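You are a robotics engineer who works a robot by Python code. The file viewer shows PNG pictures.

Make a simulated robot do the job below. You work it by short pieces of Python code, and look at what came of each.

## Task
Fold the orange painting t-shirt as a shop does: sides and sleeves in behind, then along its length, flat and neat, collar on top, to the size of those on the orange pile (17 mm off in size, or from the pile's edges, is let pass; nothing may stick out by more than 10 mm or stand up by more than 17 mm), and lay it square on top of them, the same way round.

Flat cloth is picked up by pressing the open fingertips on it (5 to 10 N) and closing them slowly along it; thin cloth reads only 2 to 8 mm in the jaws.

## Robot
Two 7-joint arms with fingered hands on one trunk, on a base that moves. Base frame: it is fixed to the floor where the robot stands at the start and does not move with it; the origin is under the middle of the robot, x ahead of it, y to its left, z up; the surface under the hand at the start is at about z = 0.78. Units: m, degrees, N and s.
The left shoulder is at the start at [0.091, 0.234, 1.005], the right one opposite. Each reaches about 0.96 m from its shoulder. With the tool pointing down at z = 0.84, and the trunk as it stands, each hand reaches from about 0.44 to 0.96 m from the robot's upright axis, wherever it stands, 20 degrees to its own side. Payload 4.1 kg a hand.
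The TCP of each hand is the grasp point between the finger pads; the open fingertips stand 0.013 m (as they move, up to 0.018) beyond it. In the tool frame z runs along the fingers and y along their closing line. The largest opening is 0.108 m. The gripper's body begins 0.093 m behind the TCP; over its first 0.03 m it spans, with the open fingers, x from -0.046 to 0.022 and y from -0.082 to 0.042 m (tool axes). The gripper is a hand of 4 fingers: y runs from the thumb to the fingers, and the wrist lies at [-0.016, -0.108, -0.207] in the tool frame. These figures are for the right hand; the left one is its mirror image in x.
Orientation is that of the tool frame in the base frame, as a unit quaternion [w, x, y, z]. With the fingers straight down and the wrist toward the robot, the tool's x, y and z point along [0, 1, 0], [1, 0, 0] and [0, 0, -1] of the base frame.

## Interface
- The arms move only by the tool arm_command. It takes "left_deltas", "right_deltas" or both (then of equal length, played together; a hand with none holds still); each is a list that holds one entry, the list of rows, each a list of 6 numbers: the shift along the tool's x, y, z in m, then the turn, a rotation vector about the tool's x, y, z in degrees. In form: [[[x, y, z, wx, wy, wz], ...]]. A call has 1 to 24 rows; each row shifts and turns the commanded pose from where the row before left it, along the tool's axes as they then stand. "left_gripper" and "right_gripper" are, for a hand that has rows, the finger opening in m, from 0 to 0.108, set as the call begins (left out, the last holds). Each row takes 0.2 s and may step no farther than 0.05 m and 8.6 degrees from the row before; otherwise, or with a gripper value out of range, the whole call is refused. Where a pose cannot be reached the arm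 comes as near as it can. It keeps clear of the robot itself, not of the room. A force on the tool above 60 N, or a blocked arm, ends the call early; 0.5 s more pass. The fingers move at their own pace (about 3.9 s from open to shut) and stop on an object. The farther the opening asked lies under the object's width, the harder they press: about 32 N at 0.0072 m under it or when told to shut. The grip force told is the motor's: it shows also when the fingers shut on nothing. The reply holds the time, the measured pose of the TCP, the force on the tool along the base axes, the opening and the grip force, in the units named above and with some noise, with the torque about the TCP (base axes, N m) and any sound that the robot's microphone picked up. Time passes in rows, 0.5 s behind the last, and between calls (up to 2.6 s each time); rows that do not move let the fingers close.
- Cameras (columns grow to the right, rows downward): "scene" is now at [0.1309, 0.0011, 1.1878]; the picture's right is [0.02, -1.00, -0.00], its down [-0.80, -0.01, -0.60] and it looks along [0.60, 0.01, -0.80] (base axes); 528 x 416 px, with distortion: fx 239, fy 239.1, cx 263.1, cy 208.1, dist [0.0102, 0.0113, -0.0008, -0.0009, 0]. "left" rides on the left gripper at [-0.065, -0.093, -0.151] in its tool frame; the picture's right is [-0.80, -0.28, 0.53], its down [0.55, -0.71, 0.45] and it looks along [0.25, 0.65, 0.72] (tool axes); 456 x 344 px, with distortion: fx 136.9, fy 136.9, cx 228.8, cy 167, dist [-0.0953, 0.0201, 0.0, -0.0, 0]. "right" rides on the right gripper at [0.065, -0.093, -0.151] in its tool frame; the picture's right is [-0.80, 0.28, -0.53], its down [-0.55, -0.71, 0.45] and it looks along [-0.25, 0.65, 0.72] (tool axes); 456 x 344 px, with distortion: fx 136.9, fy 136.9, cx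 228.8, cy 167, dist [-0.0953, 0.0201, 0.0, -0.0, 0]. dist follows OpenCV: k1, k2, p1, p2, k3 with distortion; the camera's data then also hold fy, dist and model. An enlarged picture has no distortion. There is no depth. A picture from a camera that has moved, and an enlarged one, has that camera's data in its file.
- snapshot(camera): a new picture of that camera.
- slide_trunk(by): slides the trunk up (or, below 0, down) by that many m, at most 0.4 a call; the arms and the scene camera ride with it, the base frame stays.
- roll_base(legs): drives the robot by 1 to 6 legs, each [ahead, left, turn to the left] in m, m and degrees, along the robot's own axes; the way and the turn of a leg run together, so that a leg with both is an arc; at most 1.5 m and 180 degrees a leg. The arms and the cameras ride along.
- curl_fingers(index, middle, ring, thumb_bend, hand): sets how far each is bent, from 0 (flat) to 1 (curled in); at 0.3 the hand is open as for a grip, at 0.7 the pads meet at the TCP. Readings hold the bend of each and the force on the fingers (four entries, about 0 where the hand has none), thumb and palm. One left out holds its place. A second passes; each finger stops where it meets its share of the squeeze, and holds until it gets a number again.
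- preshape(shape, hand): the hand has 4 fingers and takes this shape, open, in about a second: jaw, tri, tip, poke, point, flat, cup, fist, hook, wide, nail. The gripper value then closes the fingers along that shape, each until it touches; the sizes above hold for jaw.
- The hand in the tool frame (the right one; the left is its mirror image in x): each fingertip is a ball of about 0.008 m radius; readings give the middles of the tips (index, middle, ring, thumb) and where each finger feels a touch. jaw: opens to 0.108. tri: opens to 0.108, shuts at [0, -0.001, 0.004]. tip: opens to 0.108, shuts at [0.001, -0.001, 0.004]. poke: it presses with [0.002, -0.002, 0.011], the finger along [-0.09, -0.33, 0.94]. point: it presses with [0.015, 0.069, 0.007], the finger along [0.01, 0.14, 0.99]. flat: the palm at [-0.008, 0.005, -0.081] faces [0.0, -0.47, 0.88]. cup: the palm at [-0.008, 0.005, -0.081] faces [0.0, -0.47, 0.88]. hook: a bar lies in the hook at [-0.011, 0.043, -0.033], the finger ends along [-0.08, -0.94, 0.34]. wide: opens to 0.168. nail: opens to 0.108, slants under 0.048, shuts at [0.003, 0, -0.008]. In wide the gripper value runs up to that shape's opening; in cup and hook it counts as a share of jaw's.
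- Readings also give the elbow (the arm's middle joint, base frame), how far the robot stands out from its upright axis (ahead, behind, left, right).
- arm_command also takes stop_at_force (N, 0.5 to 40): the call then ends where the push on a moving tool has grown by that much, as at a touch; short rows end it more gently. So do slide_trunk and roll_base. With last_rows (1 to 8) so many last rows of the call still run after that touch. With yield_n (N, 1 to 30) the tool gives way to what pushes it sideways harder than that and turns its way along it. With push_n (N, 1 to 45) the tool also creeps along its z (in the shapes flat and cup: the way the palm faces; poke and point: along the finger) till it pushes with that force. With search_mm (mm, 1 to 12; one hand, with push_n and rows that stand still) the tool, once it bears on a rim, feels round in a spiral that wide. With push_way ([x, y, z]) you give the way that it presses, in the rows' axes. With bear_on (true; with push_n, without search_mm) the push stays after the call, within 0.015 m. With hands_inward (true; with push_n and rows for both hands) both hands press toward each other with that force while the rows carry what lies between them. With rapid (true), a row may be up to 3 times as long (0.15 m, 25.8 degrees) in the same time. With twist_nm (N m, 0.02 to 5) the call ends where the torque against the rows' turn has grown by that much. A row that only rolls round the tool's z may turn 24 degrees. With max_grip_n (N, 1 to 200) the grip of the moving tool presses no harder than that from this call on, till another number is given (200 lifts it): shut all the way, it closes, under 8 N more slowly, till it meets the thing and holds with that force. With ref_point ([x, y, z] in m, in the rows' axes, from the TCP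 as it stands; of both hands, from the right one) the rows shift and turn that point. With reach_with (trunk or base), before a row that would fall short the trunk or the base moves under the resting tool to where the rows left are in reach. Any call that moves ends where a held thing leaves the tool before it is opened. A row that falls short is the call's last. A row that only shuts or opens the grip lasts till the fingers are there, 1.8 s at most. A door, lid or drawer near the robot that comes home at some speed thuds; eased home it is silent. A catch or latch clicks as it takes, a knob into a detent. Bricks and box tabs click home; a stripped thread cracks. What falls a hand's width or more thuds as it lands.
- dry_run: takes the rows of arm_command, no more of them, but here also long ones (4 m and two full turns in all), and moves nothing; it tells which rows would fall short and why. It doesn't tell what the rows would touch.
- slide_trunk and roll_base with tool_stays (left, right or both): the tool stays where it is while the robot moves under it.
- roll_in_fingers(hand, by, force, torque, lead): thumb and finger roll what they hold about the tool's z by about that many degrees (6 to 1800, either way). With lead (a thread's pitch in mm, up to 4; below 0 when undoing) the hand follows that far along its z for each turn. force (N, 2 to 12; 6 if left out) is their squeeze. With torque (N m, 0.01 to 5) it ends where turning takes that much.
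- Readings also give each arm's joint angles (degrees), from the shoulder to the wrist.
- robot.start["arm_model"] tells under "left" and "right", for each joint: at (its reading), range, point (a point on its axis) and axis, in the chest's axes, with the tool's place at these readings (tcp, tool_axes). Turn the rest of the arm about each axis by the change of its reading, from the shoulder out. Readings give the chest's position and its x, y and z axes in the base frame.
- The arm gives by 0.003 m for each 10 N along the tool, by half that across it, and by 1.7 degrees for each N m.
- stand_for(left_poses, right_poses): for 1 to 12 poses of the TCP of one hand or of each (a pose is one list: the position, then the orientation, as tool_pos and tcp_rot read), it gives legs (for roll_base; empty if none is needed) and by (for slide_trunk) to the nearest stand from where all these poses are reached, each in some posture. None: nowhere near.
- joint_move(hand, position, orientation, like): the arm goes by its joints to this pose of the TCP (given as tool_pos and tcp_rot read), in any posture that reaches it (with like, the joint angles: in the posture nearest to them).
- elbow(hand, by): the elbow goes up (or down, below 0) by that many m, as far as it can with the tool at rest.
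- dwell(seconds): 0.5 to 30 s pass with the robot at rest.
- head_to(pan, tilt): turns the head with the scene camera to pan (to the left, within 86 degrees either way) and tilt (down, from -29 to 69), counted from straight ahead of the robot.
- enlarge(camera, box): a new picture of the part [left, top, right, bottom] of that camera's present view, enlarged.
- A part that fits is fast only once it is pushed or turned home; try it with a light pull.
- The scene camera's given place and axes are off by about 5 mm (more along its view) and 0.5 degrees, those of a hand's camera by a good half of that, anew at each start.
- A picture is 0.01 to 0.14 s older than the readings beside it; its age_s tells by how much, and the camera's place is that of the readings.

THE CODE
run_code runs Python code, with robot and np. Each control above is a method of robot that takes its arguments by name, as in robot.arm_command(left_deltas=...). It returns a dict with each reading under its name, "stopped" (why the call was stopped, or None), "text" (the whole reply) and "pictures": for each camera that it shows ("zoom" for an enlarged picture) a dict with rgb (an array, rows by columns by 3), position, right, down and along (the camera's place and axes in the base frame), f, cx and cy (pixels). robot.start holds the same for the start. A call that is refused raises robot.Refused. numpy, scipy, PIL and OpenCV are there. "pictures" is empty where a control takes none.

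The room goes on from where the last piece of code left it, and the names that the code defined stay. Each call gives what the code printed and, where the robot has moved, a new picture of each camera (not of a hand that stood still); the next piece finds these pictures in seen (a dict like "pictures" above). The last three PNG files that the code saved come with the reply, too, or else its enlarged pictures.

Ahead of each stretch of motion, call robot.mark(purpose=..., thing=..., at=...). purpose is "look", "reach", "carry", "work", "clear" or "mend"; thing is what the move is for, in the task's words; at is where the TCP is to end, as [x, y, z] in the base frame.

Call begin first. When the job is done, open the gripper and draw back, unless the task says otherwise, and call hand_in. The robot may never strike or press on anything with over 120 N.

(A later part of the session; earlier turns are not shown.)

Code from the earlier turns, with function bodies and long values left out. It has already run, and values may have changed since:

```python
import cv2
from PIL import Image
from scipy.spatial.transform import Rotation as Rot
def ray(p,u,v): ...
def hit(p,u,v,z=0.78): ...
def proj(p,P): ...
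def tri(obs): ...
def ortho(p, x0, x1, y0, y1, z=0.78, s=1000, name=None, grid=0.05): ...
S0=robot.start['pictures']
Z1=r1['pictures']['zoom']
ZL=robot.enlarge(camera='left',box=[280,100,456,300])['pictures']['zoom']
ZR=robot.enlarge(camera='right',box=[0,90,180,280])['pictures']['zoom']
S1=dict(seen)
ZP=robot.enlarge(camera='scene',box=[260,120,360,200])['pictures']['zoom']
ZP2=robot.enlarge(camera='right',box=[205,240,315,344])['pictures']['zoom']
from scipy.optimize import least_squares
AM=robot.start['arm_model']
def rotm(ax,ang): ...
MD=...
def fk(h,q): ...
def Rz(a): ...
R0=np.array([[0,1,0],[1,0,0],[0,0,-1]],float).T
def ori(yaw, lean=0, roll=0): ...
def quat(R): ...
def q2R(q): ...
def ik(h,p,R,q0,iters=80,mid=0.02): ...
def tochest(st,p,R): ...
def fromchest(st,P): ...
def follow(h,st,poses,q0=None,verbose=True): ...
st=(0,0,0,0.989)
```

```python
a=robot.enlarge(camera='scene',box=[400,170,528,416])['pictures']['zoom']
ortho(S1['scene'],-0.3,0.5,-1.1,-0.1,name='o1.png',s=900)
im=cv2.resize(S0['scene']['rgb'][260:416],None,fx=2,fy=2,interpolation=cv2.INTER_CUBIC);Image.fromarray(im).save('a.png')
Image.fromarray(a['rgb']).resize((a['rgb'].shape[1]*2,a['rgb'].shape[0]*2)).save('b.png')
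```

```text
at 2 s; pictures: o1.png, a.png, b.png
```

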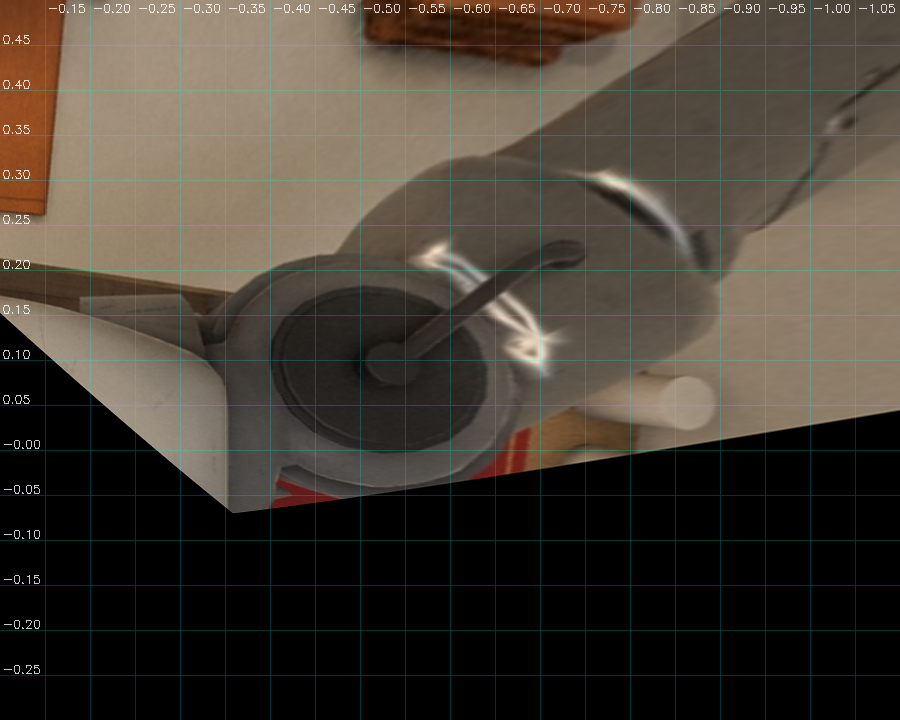

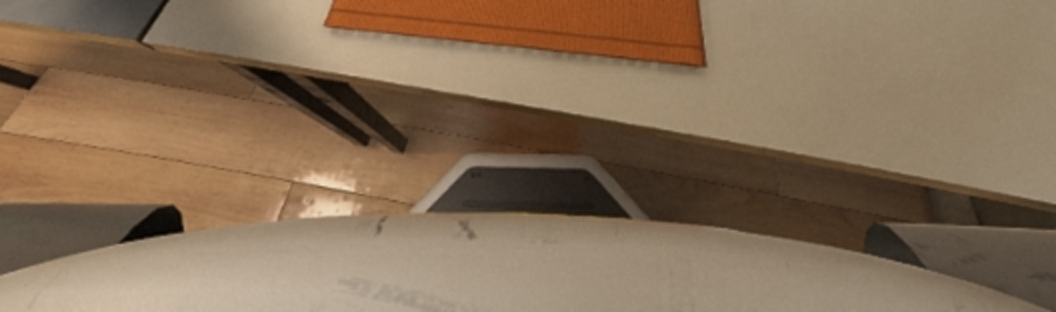

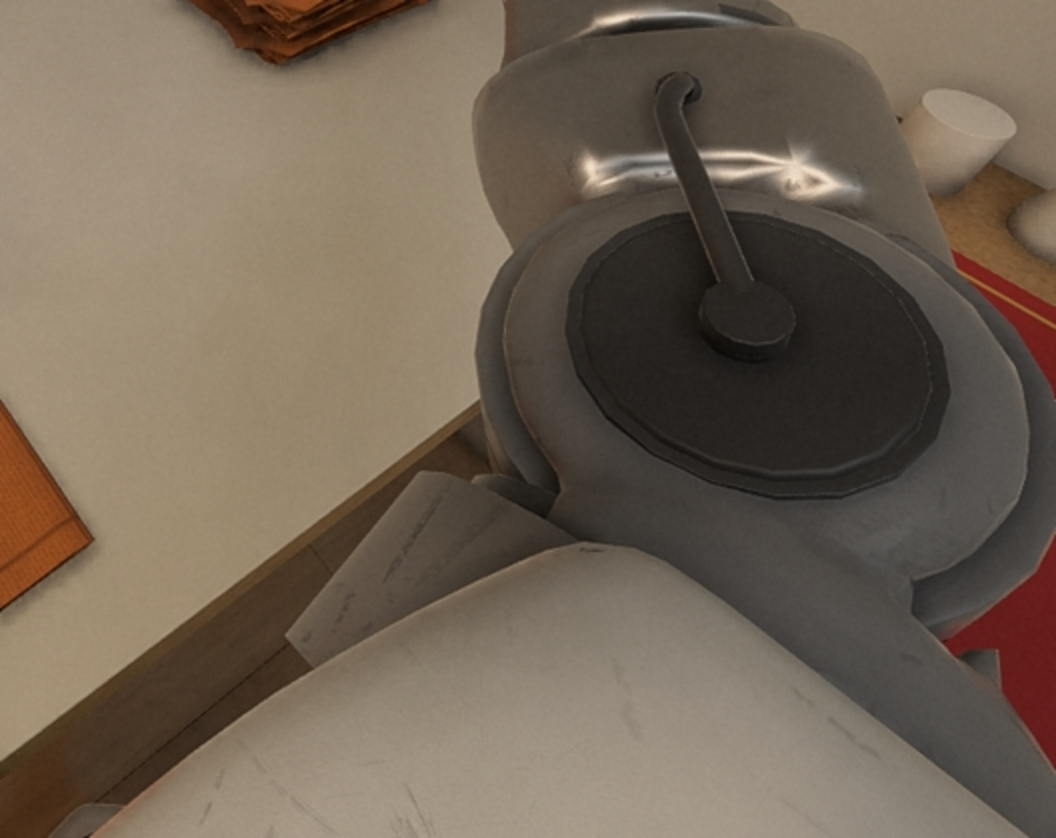

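```python
TA=-8.4
ea=Rz(TA)[:,0];eb=Rz(TA)[:,1];ez=np.array([0,0,1.])
def T(a,b,z): return a*ea+b*eb+z*ez
def ab(p): return np.array([np.dot(p,ea),np.dot(p,eb),p[2]])
print('final')
for st in [(0,0,-60,1.05),(0,-0.05,-60,1.05),(0,-0.05,-50,1.05),(0,-0.05,-70,1.05)]:
  print(st)
  for h,a,rl in(('left',0.667,12),('right',0.537,-12)):
    q=follow(h,(0,0,0,1.05),[([0.6,0.1 if h=='left' else -0.1,0.9],ori(y)) for y in(0,-20,-40)],verbose=False)[-1][0]
    follow(h,st,[(T(a,-0.36,1.05),ori(TA-90,0,rl)),(T(a,-0.62,0.85),ori(TA-90,0,rl)),(T(a,-0.62,0.85),ori(TA-90,25,rl))],q)
print('op3 pick')
for st in [(-0.1,0.1,-30,1.05),(-0.05,0.1,-45,1.05),(0,0.1,-55,1.05)]:
  print(st)
  for h,a,rl in(('left',0.62,12),('right',0.49,-12)):
    q=follow(h,(0,0,0,1.05),[([0.6,0.1 if h=='left' else -0.1,0.9],ori(y)) for y in(0,-20,-40)],verbose=False)[-1][0]
    follow(h,st,[(T(a,-0.1,0.8),ori(TA-90,0,rl)),(T(a,-0.1,1.1),ori(TA-90,0,rl))],q)
print('op1')
for st in [(-0.17,0.05,-8.4,1.05),(-0.15,0.1,-20,1.05)]:
  print(st)
  for h,p,b in(('left',[0.654,-0.109,0.795],0.085),('right',[0.285,-0.076,0.795],-0.285)):
    q=follow(h,(0,0,0,1.05),[([0.6,0.1 if h=='left' else -0.1,0.9],ori(y)) for y in(0,-20,-40)],verbose=False)[-1][0]
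    follow(h,st,[(p,ori(-95)),(np.array(p)+[0,0.05,0.25],ori(-95)),(T(0.3,b,1.14),ori(-50)),(T(0.25,b,1.14),ori(TA,15)),(T(0.45,b,0.95),ori(TA,20)),(T(0.63,b,0.795),ori(TA,30)),(T(0.47,b,0.795),ori(TA,0)),(T(0.64,b,0.95),ori(TA,0)),(T(0.48,b,0.795),ori(TA,-30))],q)
```

```text
elb [ 0.12 -0.47  1.08] wr [ 0.38 -0.67  1.08]
(0, -0.05, -60, 1.05)
l [ 0.61 -0.45  1.05] err 0.000 [ 74.  77. -44.  95. 110. -76.   4.] elb [ 0.63 -0.04  1.13] wr [ 0.68 -0.35  1.25]
l [ 0.57 -0.71  0.85] err 0.000 [ 76.  30. -41.  43.  83. -69. -15.] elb [ 0.5  -0.3   1.02] wr [ 0.64 -0.61  1.05]
l [ 0.57 -0.71  0.85] err 0.056 [ 90.  17. -61.  13.  91. -85. -19.] elb [ 0.41 -0.36  1.08] wr [ 0.6  -0.65  1.08]
r [ 0.48 -0.43  1.05] err 0.000 [131.   9. -94.  60. -82.  89. -64.] elb [ 0.12 -0.41  1.3 ] wr [ 0.43 -0.32  1.25]
r [ 0.44 -0.69  0.85] err 0.000 [ 103.   17.  -99.   52. -102.   70.  -76.] elb [ 0.08 -0.54  1.15] wr [ 0.4  -0.57  1.05]
r [ 0.44 -0.69  0.85] err 0.000 [ 96.  17. -87.  34. -84.  74. -99.] elb [ 0.07 -0.55  1.1 ] wr [ 0.38 -0.67  1.08]
(0, -0.05, -50, 1.05)
l [ 0.61 -0.45  1.05] err 0.000 [ 82.  60. -47.  86. 107. -78.   2.] elb [ 0.61 -0.04  1.12] wr [ 0.68 -0.35  1.25]
l [ 0.57 -0.71  0.85] err 0.028 [ 84.  16. -49.  32.  90. -65. -20.] elb [ 0.47 -0.28  1.04] wr [ 0.62 -0.58  1.04]
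l [ 0.57 -0.71  0.85] err 0.093 [ 88.  14. -62.  32.  90. -82.  -8.] elb [ 0.45 -0.29  1.06] wr [ 0.58 -0.61  1.07]
r [ 0.48 -0.43  1.05] err 0.000 [129.  21. -97.  71. -83.  91. -58.] elb [ 0.13 -0.44  1.31] wr [ 0.43 -0.32  1.25]
r [ 0.44 -0.69  0.85] err 0.000 [ 102.   32. -101.   66. -105.   73.  -68.] elb [ 0.08 -0.58  1.17] wr [ 0.4  -0.57  1.05]
r [ 0.44 -0.69  0.85] err 0.000 [ 93.  36. -89.  53. -86.  73. -89.] elb [ 0.06 -0.61  1.12] wr [ 0.38 -0.67  1.08]
(0, -0.05, -70, 1.05)
l [ 0.61 -0.45  1.05] err 0.000 [ 64.  94. -39. 101. 117. -72.   3.] elb [ 0.63 -0.03  1.15] wr [ 0.68 -0.35  1.25]
l [ 0.57 -0.71  0.85] err 0.000 [ 65.  49. -42.  64.  86. -67.  -4.] elb [ 0.56 -0.28  1.  ] wr [ 0.64 -0.61  1.05]
l [ 0.57 -0.71  0.85] err 0.018 [ 82.  36. -59.  34.  91. -86. -10.] elb [ 0.48 -0.37  1.07] wr [ 0.62 -0.68  1.08]
r [ 0.48 -0.43  1.05] err 0.000 [134.  -2. -90.  48. -82.  88. -72.] elb [ 0.11 -0.37  1.27] wr [ 0.43 -0.32  1.25]
r [ 0.44 -0.69  0.85] err 0.000 [ 104.    0.  -95.   33. -100.   68.  -88.] elb [ 0.08 -0.49  1.12] wr [ 0.4  -0.57  1.05]
r [ 0.44 -0.69  0.85] err 0.143 [  99.   -9.  -91.    4.  -74.   76. -121.] elb [ 0.12 -0.45  1.07] wr [ 0.4  -0.63  1.07]
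op3 pick
(-0.1, 0.1, -30, 1.05)
l [ 0.6  -0.19  0.8 ] err 0.000 [ 68.  34. -47.  66.  96. -74. -28.] elb [0.46 0.19 0.98] wr [ 0.67 -0.09  1.  ]
l [ 0.6  -0.19  1.1 ] err 0.000 [ 96.  34. -40.  48. 103. -96. -23.] elb [0.45 0.13 1.16] wr [ 0.67 -0.09  1.3 ]
r [ 0.47 -0.17  0.8 ] err 0.000 [ 109.   14. -107.   73.  -92.   86.  -30.] elb [ 0.22 -0.25  1.17] wr [ 0.42 -0.05  1.  ]
r [ 0.47 -0.17  1.1 ] err 0.000 [ 131.   23. -102.   62.  -77.  101.  -54.] elb [ 0.15 -0.23  1.33] wr [ 0.42 -0.05  1.3 ]
(-0.05, 0.1, -45, 1.05)
l [ 0.6  -0.19  0.8 ] err 0.000 [ 54.  62. -47.  97.  99. -62. -12.] elb [0.56 0.24 0.99] wr [ 0.67 -0.09  1.  ]
l [ 0.6  -0.19  1.1 ] err 0.000 [ 83.  66. -43.  85. 114. -86.  -4.] elb [0.56 0.19 1.14] wr [ 0.67 -0.09  1.3 ]
r [ 0.47 -0.17  0.8 ] err 0.000 [ 114.    0. -104.   70.  -91.   84.  -33.] elb [ 0.21 -0.24  1.17] wr [ 0.42 -0.05  1.  ]
r [ 0.47 -0.17  1.1 ] err 0.000 [136.  13. -97.  60. -76.  99. -57.] elb [ 0.13 -0.21  1.33] wr [ 0.42 -0.05  1.3 ]
(0, 0.1, -55, 1.05)
l [ 0.6  -0.19  0.8 ] err 0.000 [ 43.  81. -46. 114.  99. -50.  -2.] elb [0.62 0.25 1.04] wr [ 0.67 -0.09  1.  ]
l [ 0.6  -0.19  1.1 ] err 0.000 [ 73.  83. -36. 102. 118. -81.   5.] elb [0.62 0.21 1.14] wr [ 0.67 -0.09  1.3 ]
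r [ 0.47 -0.17  0.8 ] err 0.000 [ 118.   -5. -101.   73.  -91.   82.  -32.] elb [ 0.21 -0.23  1.18] wr [ 0.43 -0.05  1.  ]
r [ 0.47 -0.17  1.1 ] err 0.000 [140.  10. -92.  64. -74.  96. -57.] elb [ 0.13 -0.2   1.34] wr [ 0.43 -0.05  1.3 ]
op1
(-0.17, 0.05, -8.4, 1.05)
l [ 0.65 -0.11  0.8 ] err 0.043 [ 84.   8. -44.  23.  91. -74. -63.] elb [0.31 0.14 1.03] wr [0.63 0.01 1.  ]
l [ 0.65 -0.06  1.04] err 0.040 [106.  12. -37.   7.  91. -91. -64.] elb [0.29 0.13 1.19] wr [0.63 0.06 1.24]
l [0.31 0.04 1.14] err 0.960 [ 168.  -21.  -49.    4.   92. -109. -170.] elb [-0.07 -0.07  1.29] wr [-0.   -0.32  1.51]
l [0.26 0.05 1.14] err 0.793 [ 168.  -21.  -45.    4.   93. -113. -170.] elb [-0.07 -0.07  1.29] wr [ 0.   -0.32  1.5 ]
l [0.46 0.02 0.95] err 0.887 [ 168.  -21.  -43.    4.   97. -113. -170.] elb [-0.07 -0.07  1.29] wr [ 0.   -0.33  1.5 ]
l [ 0.64 -0.01  0.8 ] err 1.025 [ 168.  -21.  -46.    4.  100. -112. -170.] elb [-0.07 -0.07  1.29] wr [ 0.01 -0.33  1.5 ]
l [0.48 0.02 0.8 ] err 1.002 [ 168.  -21.  -50.    4.   98. -101. -170.] elb [-0.07 -0.07  1.29] wr [ 0.   -0.32  1.5 ]
l [ 0.65 -0.01  0.95] err 0.988 [ 168.  -21.  -54.    4.   97. -101. -170.] elb [-0.07 -0.07  1.29] wr [ 0.   -0.32  1.51]
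l [0.49 0.01 0.8 ] err 1.042 [ 168.  -21.  -59.    4.   92.  -96. -170.] elb [-0.07 -0.07  1.28] wr [-0.   -0.32  1.51]
r [ 0.28 -0.08  0.8 ] err 0.000 [ 110.   25. -110.  101.  -76.   90.   -7.] elb [ 0.25 -0.23  1.2 ] wr [0.27 0.03 1.01]
r [ 0.28 -0.03  1.04] err 0.000 [ 133.   31. -103.   91.  -57.  107.  -23.] elb [ 0.16 -0.22  1.35] wr [0.27 0.08 1.26]
r [ 0.26 -0.33  1.14] err 0.000 [122.  86. -81. 112. -89. 108. -94.] elb [-0.03 -0.51  1.27] wr [ 0.17 -0.25  1.35]
r [ 0.21 -0.32  1.14] err 0.000 [ 105.   94.  -62.  109.  -72.  100. -138.] elb [-0.06 -0.54  1.23] wr [ 0.15 -0.33  1.37]
r [ 0.4  -0.35  0.95] err 0.000 [  90.   74.  -78.   86.  -85.   79. -149.] elb [ 0.07 -0.51  1.17] wr [ 0.37 -0.36  1.18]
r [ 0.58 -0.37  0.8 ] err 0.127 [  83.   24. -102.    4.  -59.   82. -170.] elb [ 0.26 -0.28  1.02] wr [ 0.59 -0.32  1.  ]
r [ 0.42 -0.35  0.8 ] err 0.000 [  79.   76.  -86.  101. -114.   49. -125.] elb [ 0.06 -0.53  1.12] wr [ 0.31 -0.35  1.01]
r [ 0.59 -0.38  0.95] err 0.000 [  90.   59.  -80.   58.  -91.   59. -160.] elb [ 0.16 -0.46  1.15] wr [ 0.48 -0.38  1.16]
r [ 0.43 -0.35  0.8 ] err 0.004 [  38.   74.  -43.  119. -162.   54. -108.] elb [-0.01 -0.56  0.99] wr [ 0.23 -0.34  0.92]
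(-0.15, 0.1, -20, 1.05)
l [ 0.65 -0.11  0.8 ] err 0.000 [ 78.  19. -41.  34.  87. -75. -54.] elb [0.38 0.17 1.01] wr [ 0.68 -0.    1.01]
l [ 0.65 -0.06  1.04] err 0.000 [ 96.  27. -36.  32.  90. -93. -48.] elb [0.38 0.18 1.15] wr [0.68 0.05 1.26]
l [0.31 0.04 1.14] err 0.000 [108.  73. -54. 136. 103. -80.  65.] elb [0.31 0.46 1.25] wr [0.25 0.13 1.35]
l [0.26 0.05 1.14] err 0.000 [129.  66. -71. 132. 121. -94. 106.] elb [0.27 0.41 1.34] wr [0.21 0.07 1.37]
l [0.46 0.02 0.95] err 0.000 [ 99.  59. -81. 116.  90. -83.  90.] elb [0.37 0.38 1.19] wr [0.43 0.04 1.18]
l [ 0.64 -0.01  0.8 ] err 0.000 [ 80.  34. -72.  59.  82. -83.  52.] elb [0.4  0.25 1.04] wr [0.64 0.01 1.03]
l [0.48 0.02 0.8 ] err 0.000 [ 69.  52. -77. 125.  41. -89. 101.] elb [0.38 0.39 1.01] wr [0.37 0.05 1.01]
l [ 0.65 -0.01  0.95] err 0.000 [ 87.  49. -73.  91.  61. -79.  75.] elb [0.39 0.33 1.12] wr [0.54 0.02 1.16]
l [0.49 0.01 0.8 ] err 0.000 [ 32.  29. -51. 121. -20. -94.  70.] elb [0.26 0.36 0.77] wr [0.29 0.06 0.92]
r [ 0.28 -0.08  0.8 ] err 0.000 [ 112.   20. -110.   99.  -79.   88.  -13.] elb [ 0.21 -0.22  1.21] wr [0.27 0.03 1.01]
r [ 0.28 -0.03  1.04] err 0.000 [ 135.   27. -101.   90.  -60.  105.  -30.] elb [ 0.12 -0.2   1.35] wr [0.27 0.08 1.26]
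r [ 0.26 -0.33  1.14] err 0.000 [ 122.   79.  -83.  106.  -90.   99. -102.] elb [-0.08 -0.46  1.29] wr [ 0.17 -0.25  1.35]
r [ 0.21 -0.32  1.14] err 0.000 [ 106.   85.  -66.  102.  -72.   96. -148.] elb [-0.1  -0.5   1.24] wr [ 0.15 -0.33  1.37]
r [ 0.4  -0.35  0.95] err 0.000 [  92.   62.  -79.   76.  -83.   78. -158.] elb [ 0.05 -0.47  1.16] wr [ 0.37 -0.36  1.18]
r [ 0.58 -0.37  0.8 ] err 0.255 [  90.   19. -145.    4.   13.   82. -170.] elb [ 0.22 -0.28  1.04] wr [ 0.55 -0.35  1.09]
r [ 0.42 -0.35  0.8 ] err 0.000 [  83.   65.  -89.   91. -107.   44. -136.] elb [ 0.03 -0.49  1.12] wr [ 0.31 -0.35  1.01]
r [ 0.59 -0.38  0.95] err 0.017 [  91.   43.  -76.   42.  -87.   59. -170.] elb [ 0.15 -0.39  1.13] wr [ 0.48 -0.37  1.16]
r [ 0.43 -0.35  0.8 ] err 0.000 [  50.   66.  -53.  110. -158.   45. -114.] elb [-0.05 -0.52  0.99] wr [ 0.23 -0.34  0.92]
at 2 s; pictures: none, as the robot has not moved
```

```python
def show(r,keys=('tool_pos','tcp_rot','wrist_force','width','grasp_force','finger forces','joint angles','elbow')):
    print('t',r.get('time'),'stopped',r.get('stopped'),'base',r.get('robot x, y, heading'),'chest',r.get('chest position'))
    for h in('left','right'):
        print(h,{k:(np.round(r[h+'_'+k],4).tolist()) for k in keys if h+'_'+k in r})
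    known=('time','left_','right_','trunk travel','robot x','stands out','chest ','head pan')
    for l in r['text'].split('\n'):
        if not l.startswith(known): print('  >>',l)
robot.mark(purpose='reach',thing='orange painting t-shirt',at=[0.45,-0.38,1.13])
r=robot.roll_base(legs=[[-0.12,0,-8.4]]);show(r)
r=robot.slide_trunk(by=0.08)
r=robot.head_to(pan=0,tilt=46);show(r);LAST=r
```

```text
t 3.3 stopped None base [-0.1199, 0.012, -8.5] chest [-0.1139, 0.008, 0.9889]
left {'tool_pos': [0.5189, 0.2317, 1.0935], 'tcp_rot': [-0.001, 0.757, 0.653, -0.001], 'wrist_force': [-1.7, 1.9, 0.4], 'width': 0.1076, 'grasp_force': 0.0, 'finger forces': [0.0, 0.0, 0.0, 0.1, 0.1, 0.1], 'joint angles': [76.1, 69.3, -24.3, 113.7, 79.8, -109.2, 53.5], 'elbow': [0.291, 0.479, 1.062]}
right {'tool_pos': [0.4553, -0.3793, 1.0474], 'tcp_rot': [-0.002, 0.758, 0.652, 0.0], 'wrist_force': [0.3, -0.6, -0.3], 'width': 0.1079, 'grasp_force': 0.1, 'finger forces': [0.0, 0.1, 0.0, 0.1, 0.1, 0.0], 'joint angles': [80.3, 72.5, -36.0, 91.9, -102.5, 96.0, -145.7], 'elbow': [0.126, -0.562, 1.083]}
t 6.4 stopped None base [-0.1198, 0.012, -8.5] chest [-0.1139, 0.008, 1.0689]
left {'tool_pos': [0.5184, 0.2316, 1.1735], 'tcp_rot': [-0.001, 0.757, 0.653, -0.001], 'wrist_force': [-2.1, 2.0, 0.7], 'width': 0.1076, 'grasp_force': 0.1, 'finger forces': [0.1, 0.1, 0.0, 0.0, 0.0, 0.1], 'joint angles': [76.0, 69.3, -24.2, 113.8, 79.8, -109.3, 53.6], 'elbow': [0.291, 0.479, 1.142]}
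right {'tool_pos': [0.4549, -0.3795, 1.1274], 'tcp_rot': [-0.002, 0.758, 0.652, 0.0], 'wrist_force': [1.0, -0.4, 0.1], 'width': 0.1079, 'grasp_force': 0.0, 'finger forces': [0.1, 0.0, 0.0, 0.0, 0.0, 0.1], 'joint angles': [80.1, 72.5, -35.8, 92.0, -102.5, 96.1, -145.7], 'elbow': [0.127, -0.562, 1.162]}
at 6 s; pictures: scene, right, left
```

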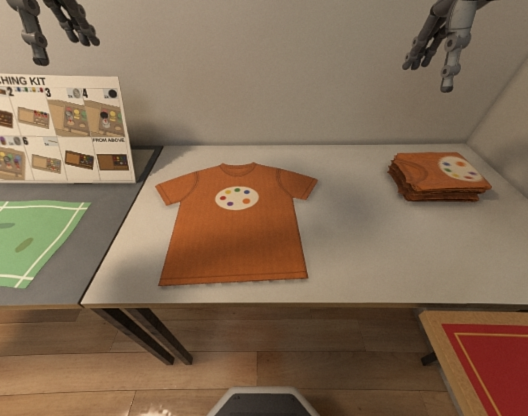

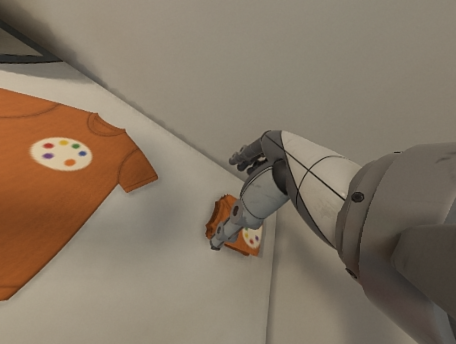

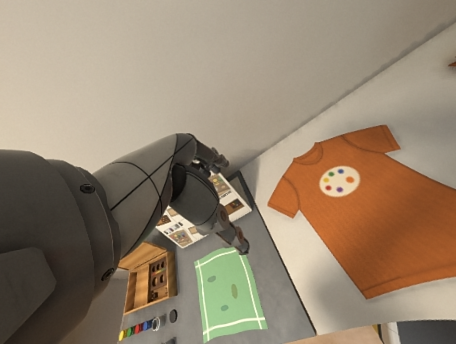

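```python
S2=dict(seen)
def zoom(cam,box): return robot.enlarge(camera=cam,box=[int(v) for v in box])['pictures']['zoom']
Z2=zoom('scene',[145,150,335,300]);Z2P=zoom('scene',[380,130,500,225]);Z2L=zoom('left',[255,110,456,310]);Z2R=zoom('right',[0,80,170,305])
print('side table',[ab(hit(S2['scene'],u,v,0.78)) for u,v in[(421,312),(458,415),(527,312)]],'edge',[ab(hit(S2['scene'],u,v,0.78)) for u,v in[(82,302),(300,302),(527,302),(165,146),(466,143)]])
def up(p,name,k=2): Image.fromarray(p['rgb']).resize((int(p['rgb'].shape[1]*k),int(p['rgb'].shape[0]*k)),Image.LANCZOS).save(name)
up(Z2,'a.png');up(Z2L,'b.png');up(Z2R,'c.png')
```

```text
side table [array([ 0.2047, -0.3278,  0.78  ]), array([ 0.0518, -0.311 ,  0.78  ]), array([ 0.2092, -0.534 ,  0.78  ])] edge [array([0.2251, 0.3666, 0.78  ]), array([ 0.2235, -0.0856,  0.78  ]), array([ 0.2291, -0.5493,  0.78  ]), array([0.8208, 0.3656, 0.78  ]), array([ 0.8383, -0.7824,  0.78  ])]
at 6 s; pictures: a.png, b.png, c.png
```

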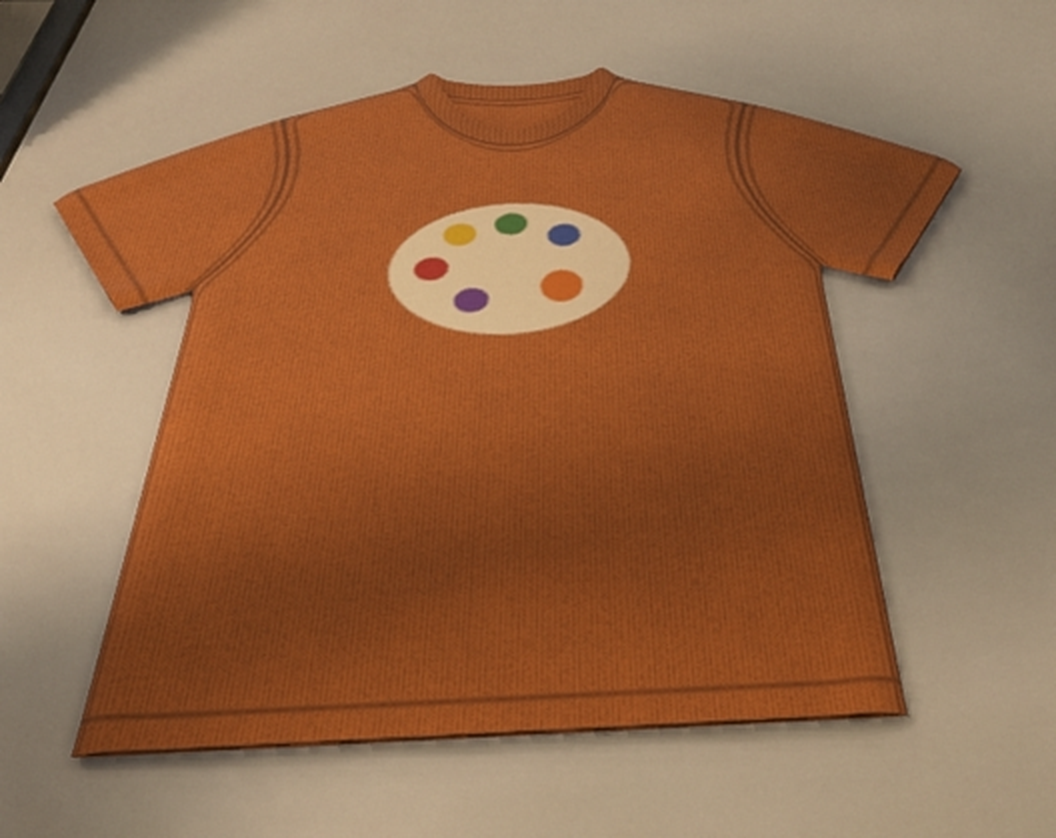

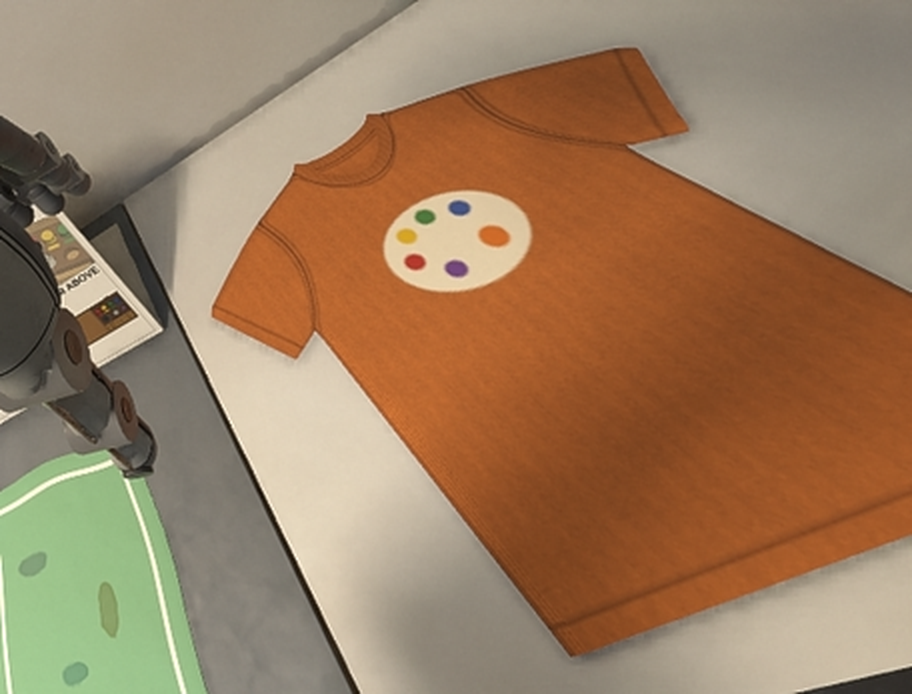

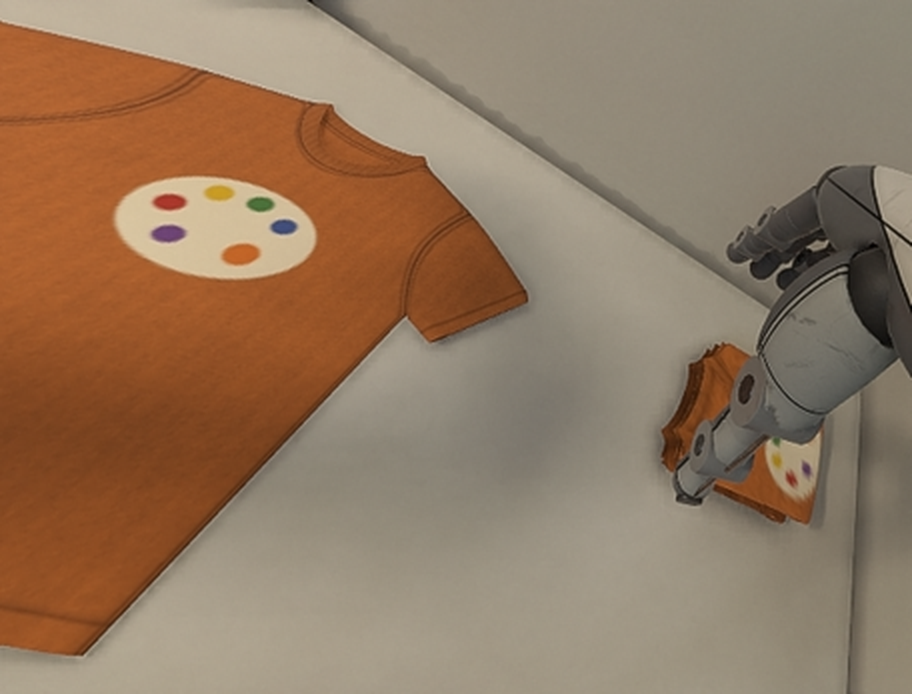

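```python
def dotc(p,u,v,rad):
    im=p['rgb'].astype(float);u0,v0=int(round(u)),int(round(v))
    c=im[v0-1:v0+2,u0-1:u0+2].reshape(-1,3).mean(0)
    y0,x0=max(0,v0-rad),max(0,u0-rad)
    sub=im[y0:v0+rad+1,x0:u0+rad+1];d=np.linalg.norm(sub-c,axis=2)
    thr=np.percentile(d,70)*0.5
    n,lab=cv2.connectedComponents((d<thr).astype(np.uint8));m=lab==lab[v0-y0,u0-x0]
    ys,xs=np.nonzero(m);return xs.mean()+x0,ys.mean()+y0
h2=lambda U,V:((U+.5)/2-.5,(V+.5)/2-.5)
names=['red','yel','green','blue','orange','purple']
OBS=[] # (pic,cam,stand,name,u,v,sigma)
def adddots(p,cam,stand,L,rad,pre=''):
    for n,uv in zip(names,L):
        if uv is None: continue
        c=dotc(p,*uv,rad)
        if np.hypot(c[0]-uv[0],c[1]-uv[1])>2.5: print('dot?',cam,stand,n,uv,c);c=uv
        OBS.append((p,cam,stand,pre+n,*c,0.4 if not pre else 1.5))
def addpts(p,cam,stand,D,sig=0.8):
    for n,uv in D.items(): OBS.append((p,cam,stand,n,*uv,sig))
adddots(Z1,'scene',0,[(227.5,140),(242,125.5),(265,123.5),(288,131),(285,154.5),(244,156.5)],13)
adddots(ZL,'left',0,[(327.5,160),(320.5,140),(338,127.5),(372,123.5),(408,148.5),(368,169)],19)
adddots(ZR,'right',0,[(33,165.5),(81,156),(114,165.5),(128,186),(81,214),(20,196)],22)
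adddots(Z2,'scene',1,[h2(*x) for x in[(431,268),(459,234),(511,223),(563,235),(562,285),(471,300)]],14)
adddots(Z2L,'left',1,[h2(*x) for x in[(414,262),(406,236),(425,216),(459,208),(494,236),(456,268)]],10)
adddots(Z2R,'right',1,[h2(*x) for x in[(170,202),(219,193),(260,204),(284,227),(240,254),(169,233)]],12)
addpts(Z1,'scene',0,dict(hemL=(49,345),hemR=(430,385),pitL=(123,139),pitR=(406,160),sLlo=(94,143),sLhi=(71,92),sRlo=(441,169),sRhi=(477,119),colL=(237,52),colR=(313,56)),1.0)
addpts(Z2,'scene',1,{k:h2(*v) for k,v in dict(hemL=(72,756),hemR=(907,714),pitL=(192,291),pitR=(822,266),sLlo=(121,312),sLhi=(54,203),sRlo=(893,280),sRhi=(961,170),colL=(430,73),colR=(602,68)).items()})
addpts(Z2L,'left',1,{k:h2(*v) for k,v in dict(hemL=(572,657),pitL=(314,329),pitR=(627,146),sLlo=(297,358),sLhi=(212,315),sRlo=(689,130),sRhi=(637,48),colL=(295,164),colR=(368,114)).items()})
addpts(Z2R,'right',1,{k:h2(*v) for k,v in dict(hemR=(83,657),pitR=(406,316),sRlo=(430,342),sRhi=(528,299),colL=(332,105),colR=(425,157)).items()})
addpts(ZL,'left',0,dict(pitL=(237,197),sLlo=(222,215),sLhi=(156,177),colL=(224,84),colR=(288,52)),1.0)
addpts(ZR,'right',0,dict(pitR=(214,269),sRlo=(227,295),sRhi=(319,247),colL=(198,80),colR=(259,121)),1.0)
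adddots(ZP,'scene',0,[h2(*x) for x in[(778,320),(678,333),(595,305),(561,257),(658,221),(783,274)]],28,'p')
adddots(ZP2,'right',0,[h2(*x) for x in[(577,601),(534,526),(528,436),(554,360),(611,407),(615,552)]],24,'p')
addpts(ZP,'scene',0,{k:h2(*v) for k,v in dict(pcN=(332,541),pcF=(123,385),pbN=(301,669),pbF=(106,503)).items()},1.2)
addpts(ZP2,'right',0,{k:h2(*v) for k,v in dict(pcN=(257,433),pcF=(337,152),pbN=(197,388),pbF=(286,137)).items()},1.2)
CAL={c:np.zeros(6) for c in('scene','left','right')}
def cal(p,cam,x=None,bx=None):
    x=CAL[cam] if x is None else x
    M=np.stack([p['right'],p['down'],p['along']],1);U,_,V=np.linalg.svd(M);M=U@V
    pos=np.array(p['position'])+M@x[:3];M=M@Rot.from_rotvec(x[3:]).as_matrix()
    if bx is not None:
        Rb=Rz(np.degrees(bx[2]));pos=Rb@pos+[bx[0],bx[1],0];M=Rb@M
    q=dict(p);q.update(position=pos,right=M[:,0],down=M[:,1],along=M[:,2]);return q
def BA():
    nm=sorted({o[3] for o in OBS});X0=np.array([tri([(o[0],o[4],o[5]) for o in OBS if o[3]==n])[0] for n in nm])
    ns=max(o[2] for o in OBS)
    def res(x):
        C=dict(scene=x[:6],left=x[6:12],right=x[12:18]);B=x[18:18+3*ns].reshape(-1,3);X=x[18+3*ns:].reshape(-1,3);out=[];cache={}
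        for p,cam,s,n,u,v,sg in OBS:
            if id(p) not in cache: cache[id(p)]=cal(p,cam,C[cam],B[s-1] if s else None)
            out+=list((proj(cache[id(p)],X[nm.index(n)])[0]-[u,v])/sg)
        out+=list(x[:6]/[.004,.004,.007,.006,.006,.006])+list(x[6:18]/np.tile([.002,.002,.004,.004,.004,.004],2))+list((B/[.001,.001,.001]).ravel())
        return np.array(out)
    s=least_squares(res,np.r_[np.zeros(18+3*ns),X0.ravel()],x_scale=0.001,loss='soft_l1',f_scale=2)
    x=s.x;print('rms',np.sqrt(np.mean(s.fun**2)),'base',x[18:18+3*ns])
    CAL.update(scene=x[:6],left=x[6:12],right=x[12:18]);print(CAL)
    return dict(zip(nm,x[18+3*ns:].reshape(-1,3)))
PT=BA()
for k,v in PT.items():print(k,v)
l=(PT['hemL']-PT['hemR'])+(PT['pitL']-PT['pitR'])+(PT['sLhi']-PT['sRhi']);l[2]=0;l/=np.linalg.norm(l);u=np.array([l[1],-l[0],0]);Hc=(PT['hemL']+PT['hemR'])/2
print(Hc,np.degrees(np.arctan2(u[1],u[0])))
ST={k:np.array([(v-Hc)@u,(v-Hc)@l]) for k,v in PT.items() if k[0]!='p' or k.startswith(('pit','pur'))};print(ST)
```

```text
rms 0.402558029635357 base [-0.0004 -0.0004  0.0001]
{'scene': array([ 0.0046, -0.0013, -0.003 , -0.0027, -0.0094, -0.0004]), 'left': array([-0.0007, -0.0003,  0.0005,  0.0043,  0.002 , -0.0012]), 'right': array([-0.0009,  0.0008, -0.0011, -0.0019,  0.0003,  0.0003])}
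blue [ 0.5598 -0.0374  0.7833]
colL [0.7249 0.0322 0.7794]
colR [ 0.7147 -0.0761  0.7802]
green [ 0.573  -0.009   0.7833]
hemL [0.2847 0.1818 0.7837]
hemR [ 0.2561 -0.1489  0.7828]
orange [ 0.5201 -0.0325  0.7836]
pbF [ 0.5832 -0.503   0.7896]
pbN [ 0.4858 -0.4862  0.7897]
pblue [ 0.5381 -0.6506  0.8364]
pcF [ 0.581  -0.5069  0.8294]
pcN [ 0.4836 -0.4922  0.8304]
pgreen [ 0.5109 -0.6354  0.836 ]
pitL [0.5458 0.1618 0.7817]
pitR [ 0.5173 -0.1736  0.78  ]
porange [ 0.5308 -0.6892  0.8376]
ppurple [ 0.4843 -0.6901  0.8377]
pred [ 0.4662 -0.6626  0.8399]
purple [0.5161 0.0154 0.7837]
pyel [ 0.4831 -0.6383  0.8375]
red [0.5431 0.0357 0.7836]
sLhi [0.6269 0.2454 0.7842]
sLlo [0.5329 0.1957 0.7846]
sRhi [ 0.5839 -0.2714  0.7819]
sRlo [ 0.4987 -0.2073  0.7841]
yel [0.5683 0.0195 0.7834]
[0.2704 0.0165 0.7833] -4.832745091485537
{'blue': array([ 0.293 , -0.0293]), 'colL': array([0.4516, 0.054 ]), 'colR': array([ 0.4505, -0.0548]), 'green': array([0.3037, 0.0001]), 'hemL': array([0.0003, 0.166 ]), 'hemR': array([-0.0003, -0.166 ]), 'orange': array([ 0.2529, -0.0278]), 'pitL': array([0.2622, 0.168 ]), 'pitR': array([ 0.2621, -0.1686]), 'purple': array([0.2449, 0.0196]), 'red': array([0.2701, 0.0422]), 'sLhi': array([0.3359, 0.2582]), 'sLlo': array([0.2464, 0.2007]), 'sRhi': array([ 0.3366, -0.2604]), 'sRlo': array([ 0.2464, -0.2038]), 'yel': array([0.2966, 0.0281])}
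at 6 s; pictures: none, as the robot has not moved
```

```python
def orthoT(p,a0,a1,b0,b1,z,s=2500,name=None,grid=0.02,lab=True):
    q=dict(p);Rm=Rz(-TA)
    for k in('position','right','down','along'): q[k]=Rm@np.array(p[k])
    return ortho(q,a0,a1,b0,b1,z,s,name,grid)
orthoT(cal(Z2P,'scene'),0.46,0.73,-0.68,-0.38,0.836,3200,'a.png')
orthoT(cal(ZP,'scene'),0.46,0.73,-0.68,-0.38,0.836,3200,'b.png')
orthoT(cal(ZP2,'right'),0.46,0.73,-0.68,-0.38,0.836,3200,'c.png')
print({k:ab(v) for k,v in PT.items() if k in('pbF','pbN','pcF','pcN','pgreen','porange')})
```

```text
{'pbF': array([ 0.6504, -0.4124,  0.7896]), 'pbN': array([ 0.5516, -0.4101,  0.7897]), 'pcF': array([ 0.6488, -0.4166,  0.8294]), 'pcN': array([ 0.5503, -0.4162,  0.8304]), 'pgreen': array([ 0.5983, -0.554 ,  0.836 ]), 'porange': array([ 0.6258, -0.6043,  0.8376])}
at 6 s; pictures: a.png, b.png, c.png
```

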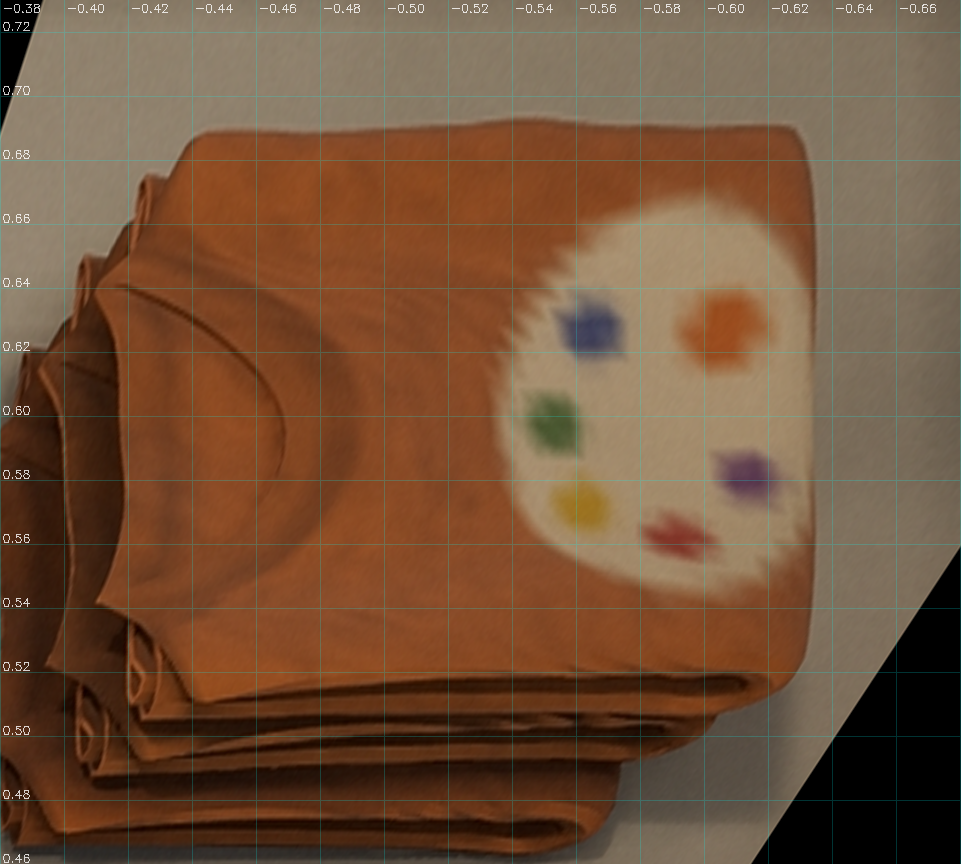

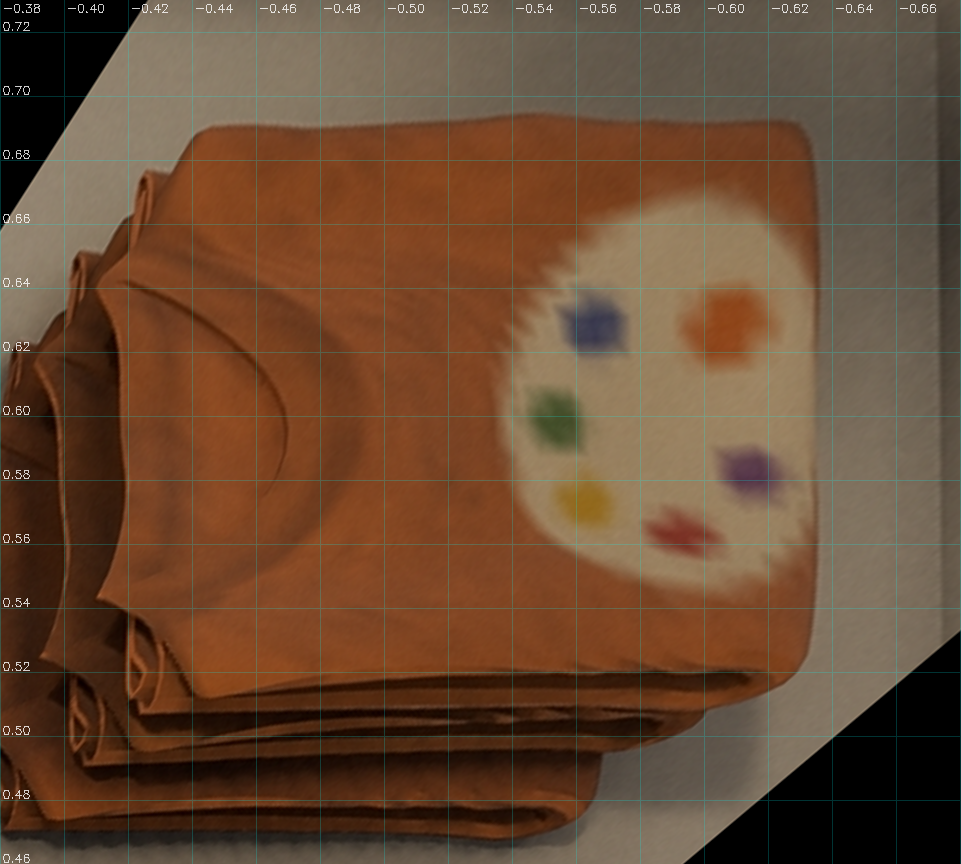

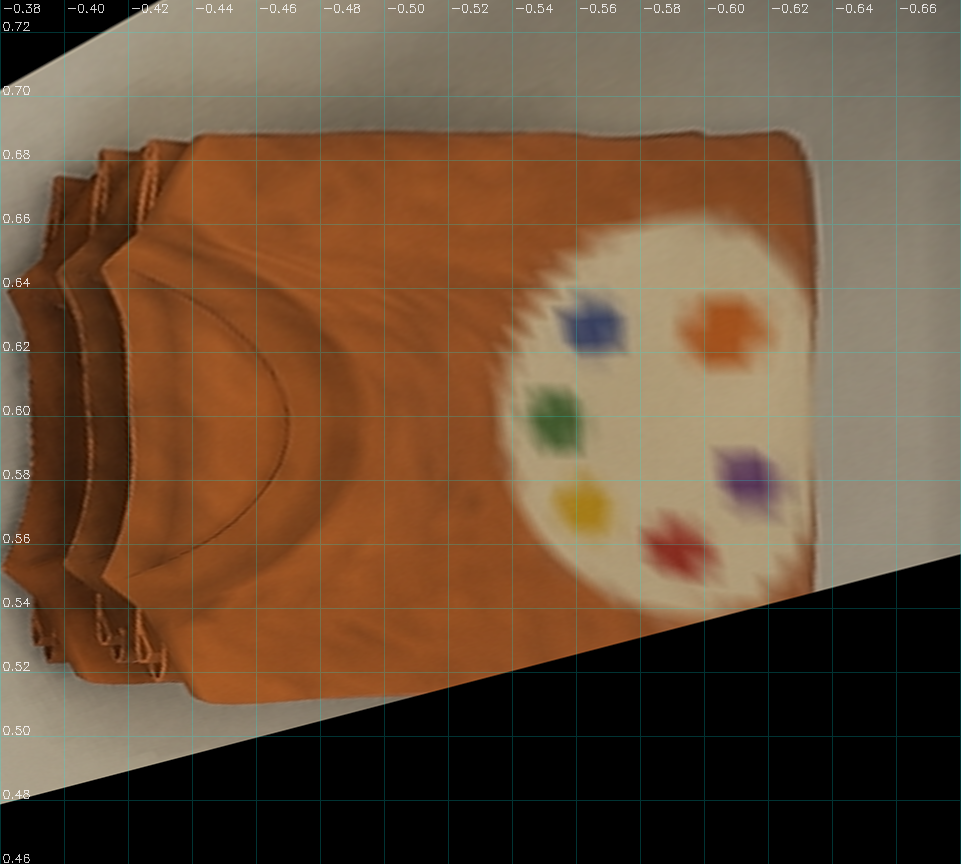

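```python
from scipy.spatial.transform import Slerp
def cur(h,r=None):
    r=LAST if r is None else r
    return np.array(r[h+'_tool_pos']),q2R(r[h+'_tcp_rot'])
CMD={}
def rows(start,poses):
    p,R=start;out=[]
    for p2,R2 in poses:
        out.append([float(x) for x in np.r_[R.T@(np.array(p2)-p),np.degrees(Rot.from_matrix(R.T@R2).as_rotvec())]]);p,R=np.array(p2),R2
    return out
def ease(n,k=0.25):
    t=(np.arange(n)+.5)/n;v=np.minimum(1,np.minimum(t,1-t)/k);s=np.cumsum(v);return s/s[-1]
def slerp(Ra,Rb,t): return Ra@Rot.from_rotvec(t*Rot.from_matrix(Ra.T@Rb).as_rotvec()).as_matrix()
def bez(P,t):
    P=[np.array(x,float) for x in P]
    while len(P)>1: P=[a*(1-t)+b*t for a,b in zip(P[:-1],P[1:])]
    return P[0]
def mk(L=None,R=None,start=None):
    kw={}
    for h,P in(('left',L),('right',R)):
        if P is not None:
            rw=rows(start[h] if start and h in start else cur(h),P);kw[h+'_deltas']=[rw]
            a=np.array(rw);assert np.linalg.norm(a[:,:3],axis=1).max()<0.05 and np.linalg.norm(a[:,3:],axis=1).max()<8.6,(h,np.linalg.norm(a[:,:3],axis=1).max(),np.linalg.norm(a[:,3:],axis=1).max())
    return kw
def go(L=None,R=None,start=None,**kw):
    global LAST
    r=robot.arm_command(**mk(L,R,start),**kw);LAST=r;show(r)
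    for h,P in(('left',L),('right',R)):
        if P is not None:
            p,Rm=cur(h);CMD[h]=(np.array(P[-1][0]),P[-1][1]);print(h,'off mm',(1000*(p-P[-1][0])).round(1),'deg',np.degrees(Rot.from_matrix(Rm@P[-1][1].T).as_rotvec()).round(1))
    return r
def dry(L=None,R=None,start=None):
    r=robot.dry_run(**mk(L,R,start));print(r['text'])
def SH(s,t,z): 
    p=Hc+s*u+t*l;p[2]=z;return p
YS=np.degrees(np.arctan2(u[1],u[0]))
gL=SH(0.396,-0.090,0.818);gR=SH(0.021,-0.090,0.818)
pl,Rl=cur('left');pr,Rr=cur('right')
ts=ease(20,0.2)
L=[(bez([pl,gL+[0,0.03,0.15],gL],t),slerp(Rl,ori(YS-90),min(1,t*1.1))) for t in ts]
R=[(bez([pr,gR+[0.04,-0.05,0.15],gR],t),slerp(Rr,ori(YS-90),min(1,t*1.1))) for t in ts]
print(gL,gR);dry(L,R)
```

```text
[ 0.6574 -0.1066  0.818 ] [ 0.2837 -0.075   0.818 ]
every row is in reach
left fingertips at the last pose, as now bent (base frame): [[0.642, -0.166, 0.815], [0.661, -0.169, 0.815], [0.679, -0.17, 0.819], [0.668, -0.046, 0.817]]
right fingertips at the last pose, as now bent (base frame): [[0.286, -0.136, 0.815], [0.267, -0.136, 0.815], [0.249, -0.134, 0.819], [0.28, -0.013, 0.817]]
at 6 s; pictures: scene
```

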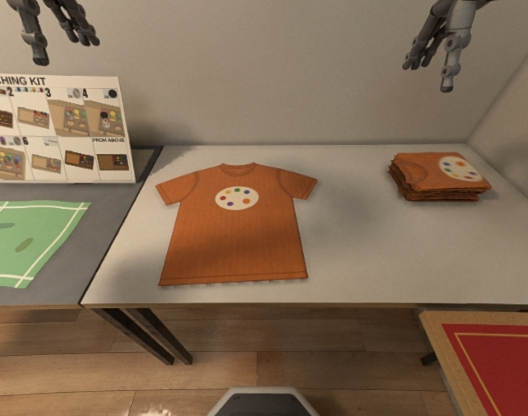

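```python
robot.mark(purpose='reach',thing='orange painting t-shirt',at=gR.tolist())
r=go(L,R,left_gripper=0.05,right_gripper=0.05)
print(r['left_fingertips'],r['right_fingertips'])
```

```text
t 11.6 stopped None base [-0.1198, 0.012, -8.5] chest [-0.1128, 0.0084, 1.0685]
left {'tool_pos': [0.6562, -0.1054, 0.8185], 'tcp_rot': [-0.002, 0.999, -0.041, 0.0], 'wrist_force': [-2.3, -0.5, -4.8], 'width': 0.049, 'grasp_force': 0.0, 'finger forces': [0.1, 0.0, 0.1, 0.0, 0.2, 0.1], 'joint angles': [76.5, 18.0, -44.8, 47.2, 89.6, -76.2, -50.5], 'elbow': [0.38, 0.176, 1.015]}
right {'tool_pos': [0.2822, -0.075, 0.8189], 'tcp_rot': [0.0, 0.999, -0.042, 0.0], 'wrist_force': [-3.9, -0.8, 0.2], 'width': 0.0502, 'grasp_force': 0.1, 'finger forces': [0.0, 0.0, 0.0, 0.0, 0.0, 0.1], 'joint angles': [105.9, 21.1, -101.3, 105.5, -76.5, 96.1, 5.3], 'elbow': [0.31, -0.253, 1.189]}
  >> left joints allow a turn about the tool's z of: [0.0, -130.0]
  >> right joints allow a turn about the tool's z of: [200.0, -250.0]
left off mm [-1.2  1.2  0.5] deg [ 0.2 -0.   0.1]
right off mm [-1.5 -0.   0.9] deg [0. 0. 0.]
[[-0.0082, 0.0309, 0.0035], [0.0102, 0.0327, 0.0044], [0.0272, 0.0333, -0.0003], [0.0025, -0.0324, 0.003]] [[0.0079, 0.0331, 0.0044], [-0.0095, 0.0323, 0.0042], [-0.0268, 0.034, 0.0002], [-0.0027, -0.0327, 0.0031]]
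at 12 s; pictures: scene, right, left
```

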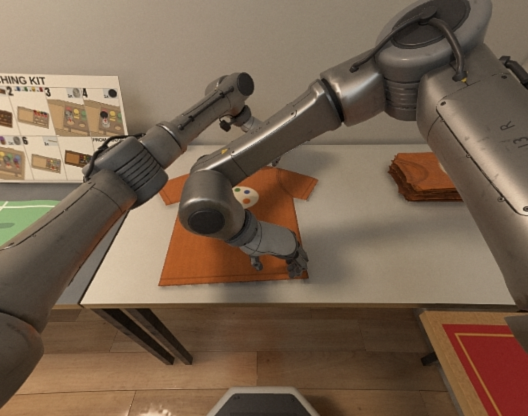

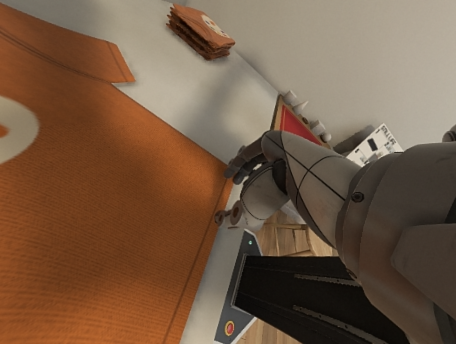

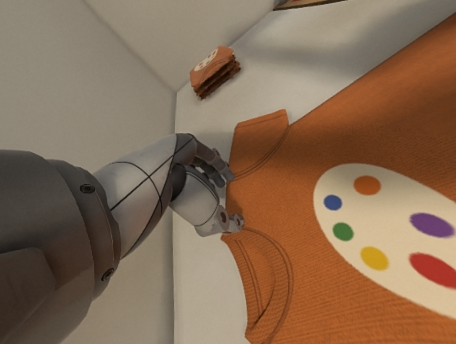

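```python
def tipsW(h,r=None):
    r=LAST if r is None else r
    p,Rm=cur(h,r);return np.array(r[h+'_fingertips'])@Rm.T+p
def overlay(p,pts,name,k=2,cols=None,r=3):
    im=cv2.resize(p['rgb'],None,fx=k,fy=k,interpolation=cv2.INTER_CUBIC)
    for i,uv in enumerate(proj(p,np.array(pts))):
        cv2.circle(im,(int((uv[0]+.5)*k),int((uv[1]+.5)*k)),r,(0,255,0) if cols is None else cols[i],-1)
    Image.fromarray(im).save(name)
for h,box in(('left',[190,130,300,270]),('right',[160,130,280,270])):
    z=cal(zoom(h,box),h);tp=tipsW(h);ld=tp.copy();ld[:,2]=0.7835
    overlay(z,list(tp)+list(ld)+[PT['colR'],PT['hemR']],h+'.png',cols=[(255,0,255)]*4+[(0,255,0)]*4+[(0,0,255)]*2)
```

```text
at 12 s; pictures: left.png, right.png
```

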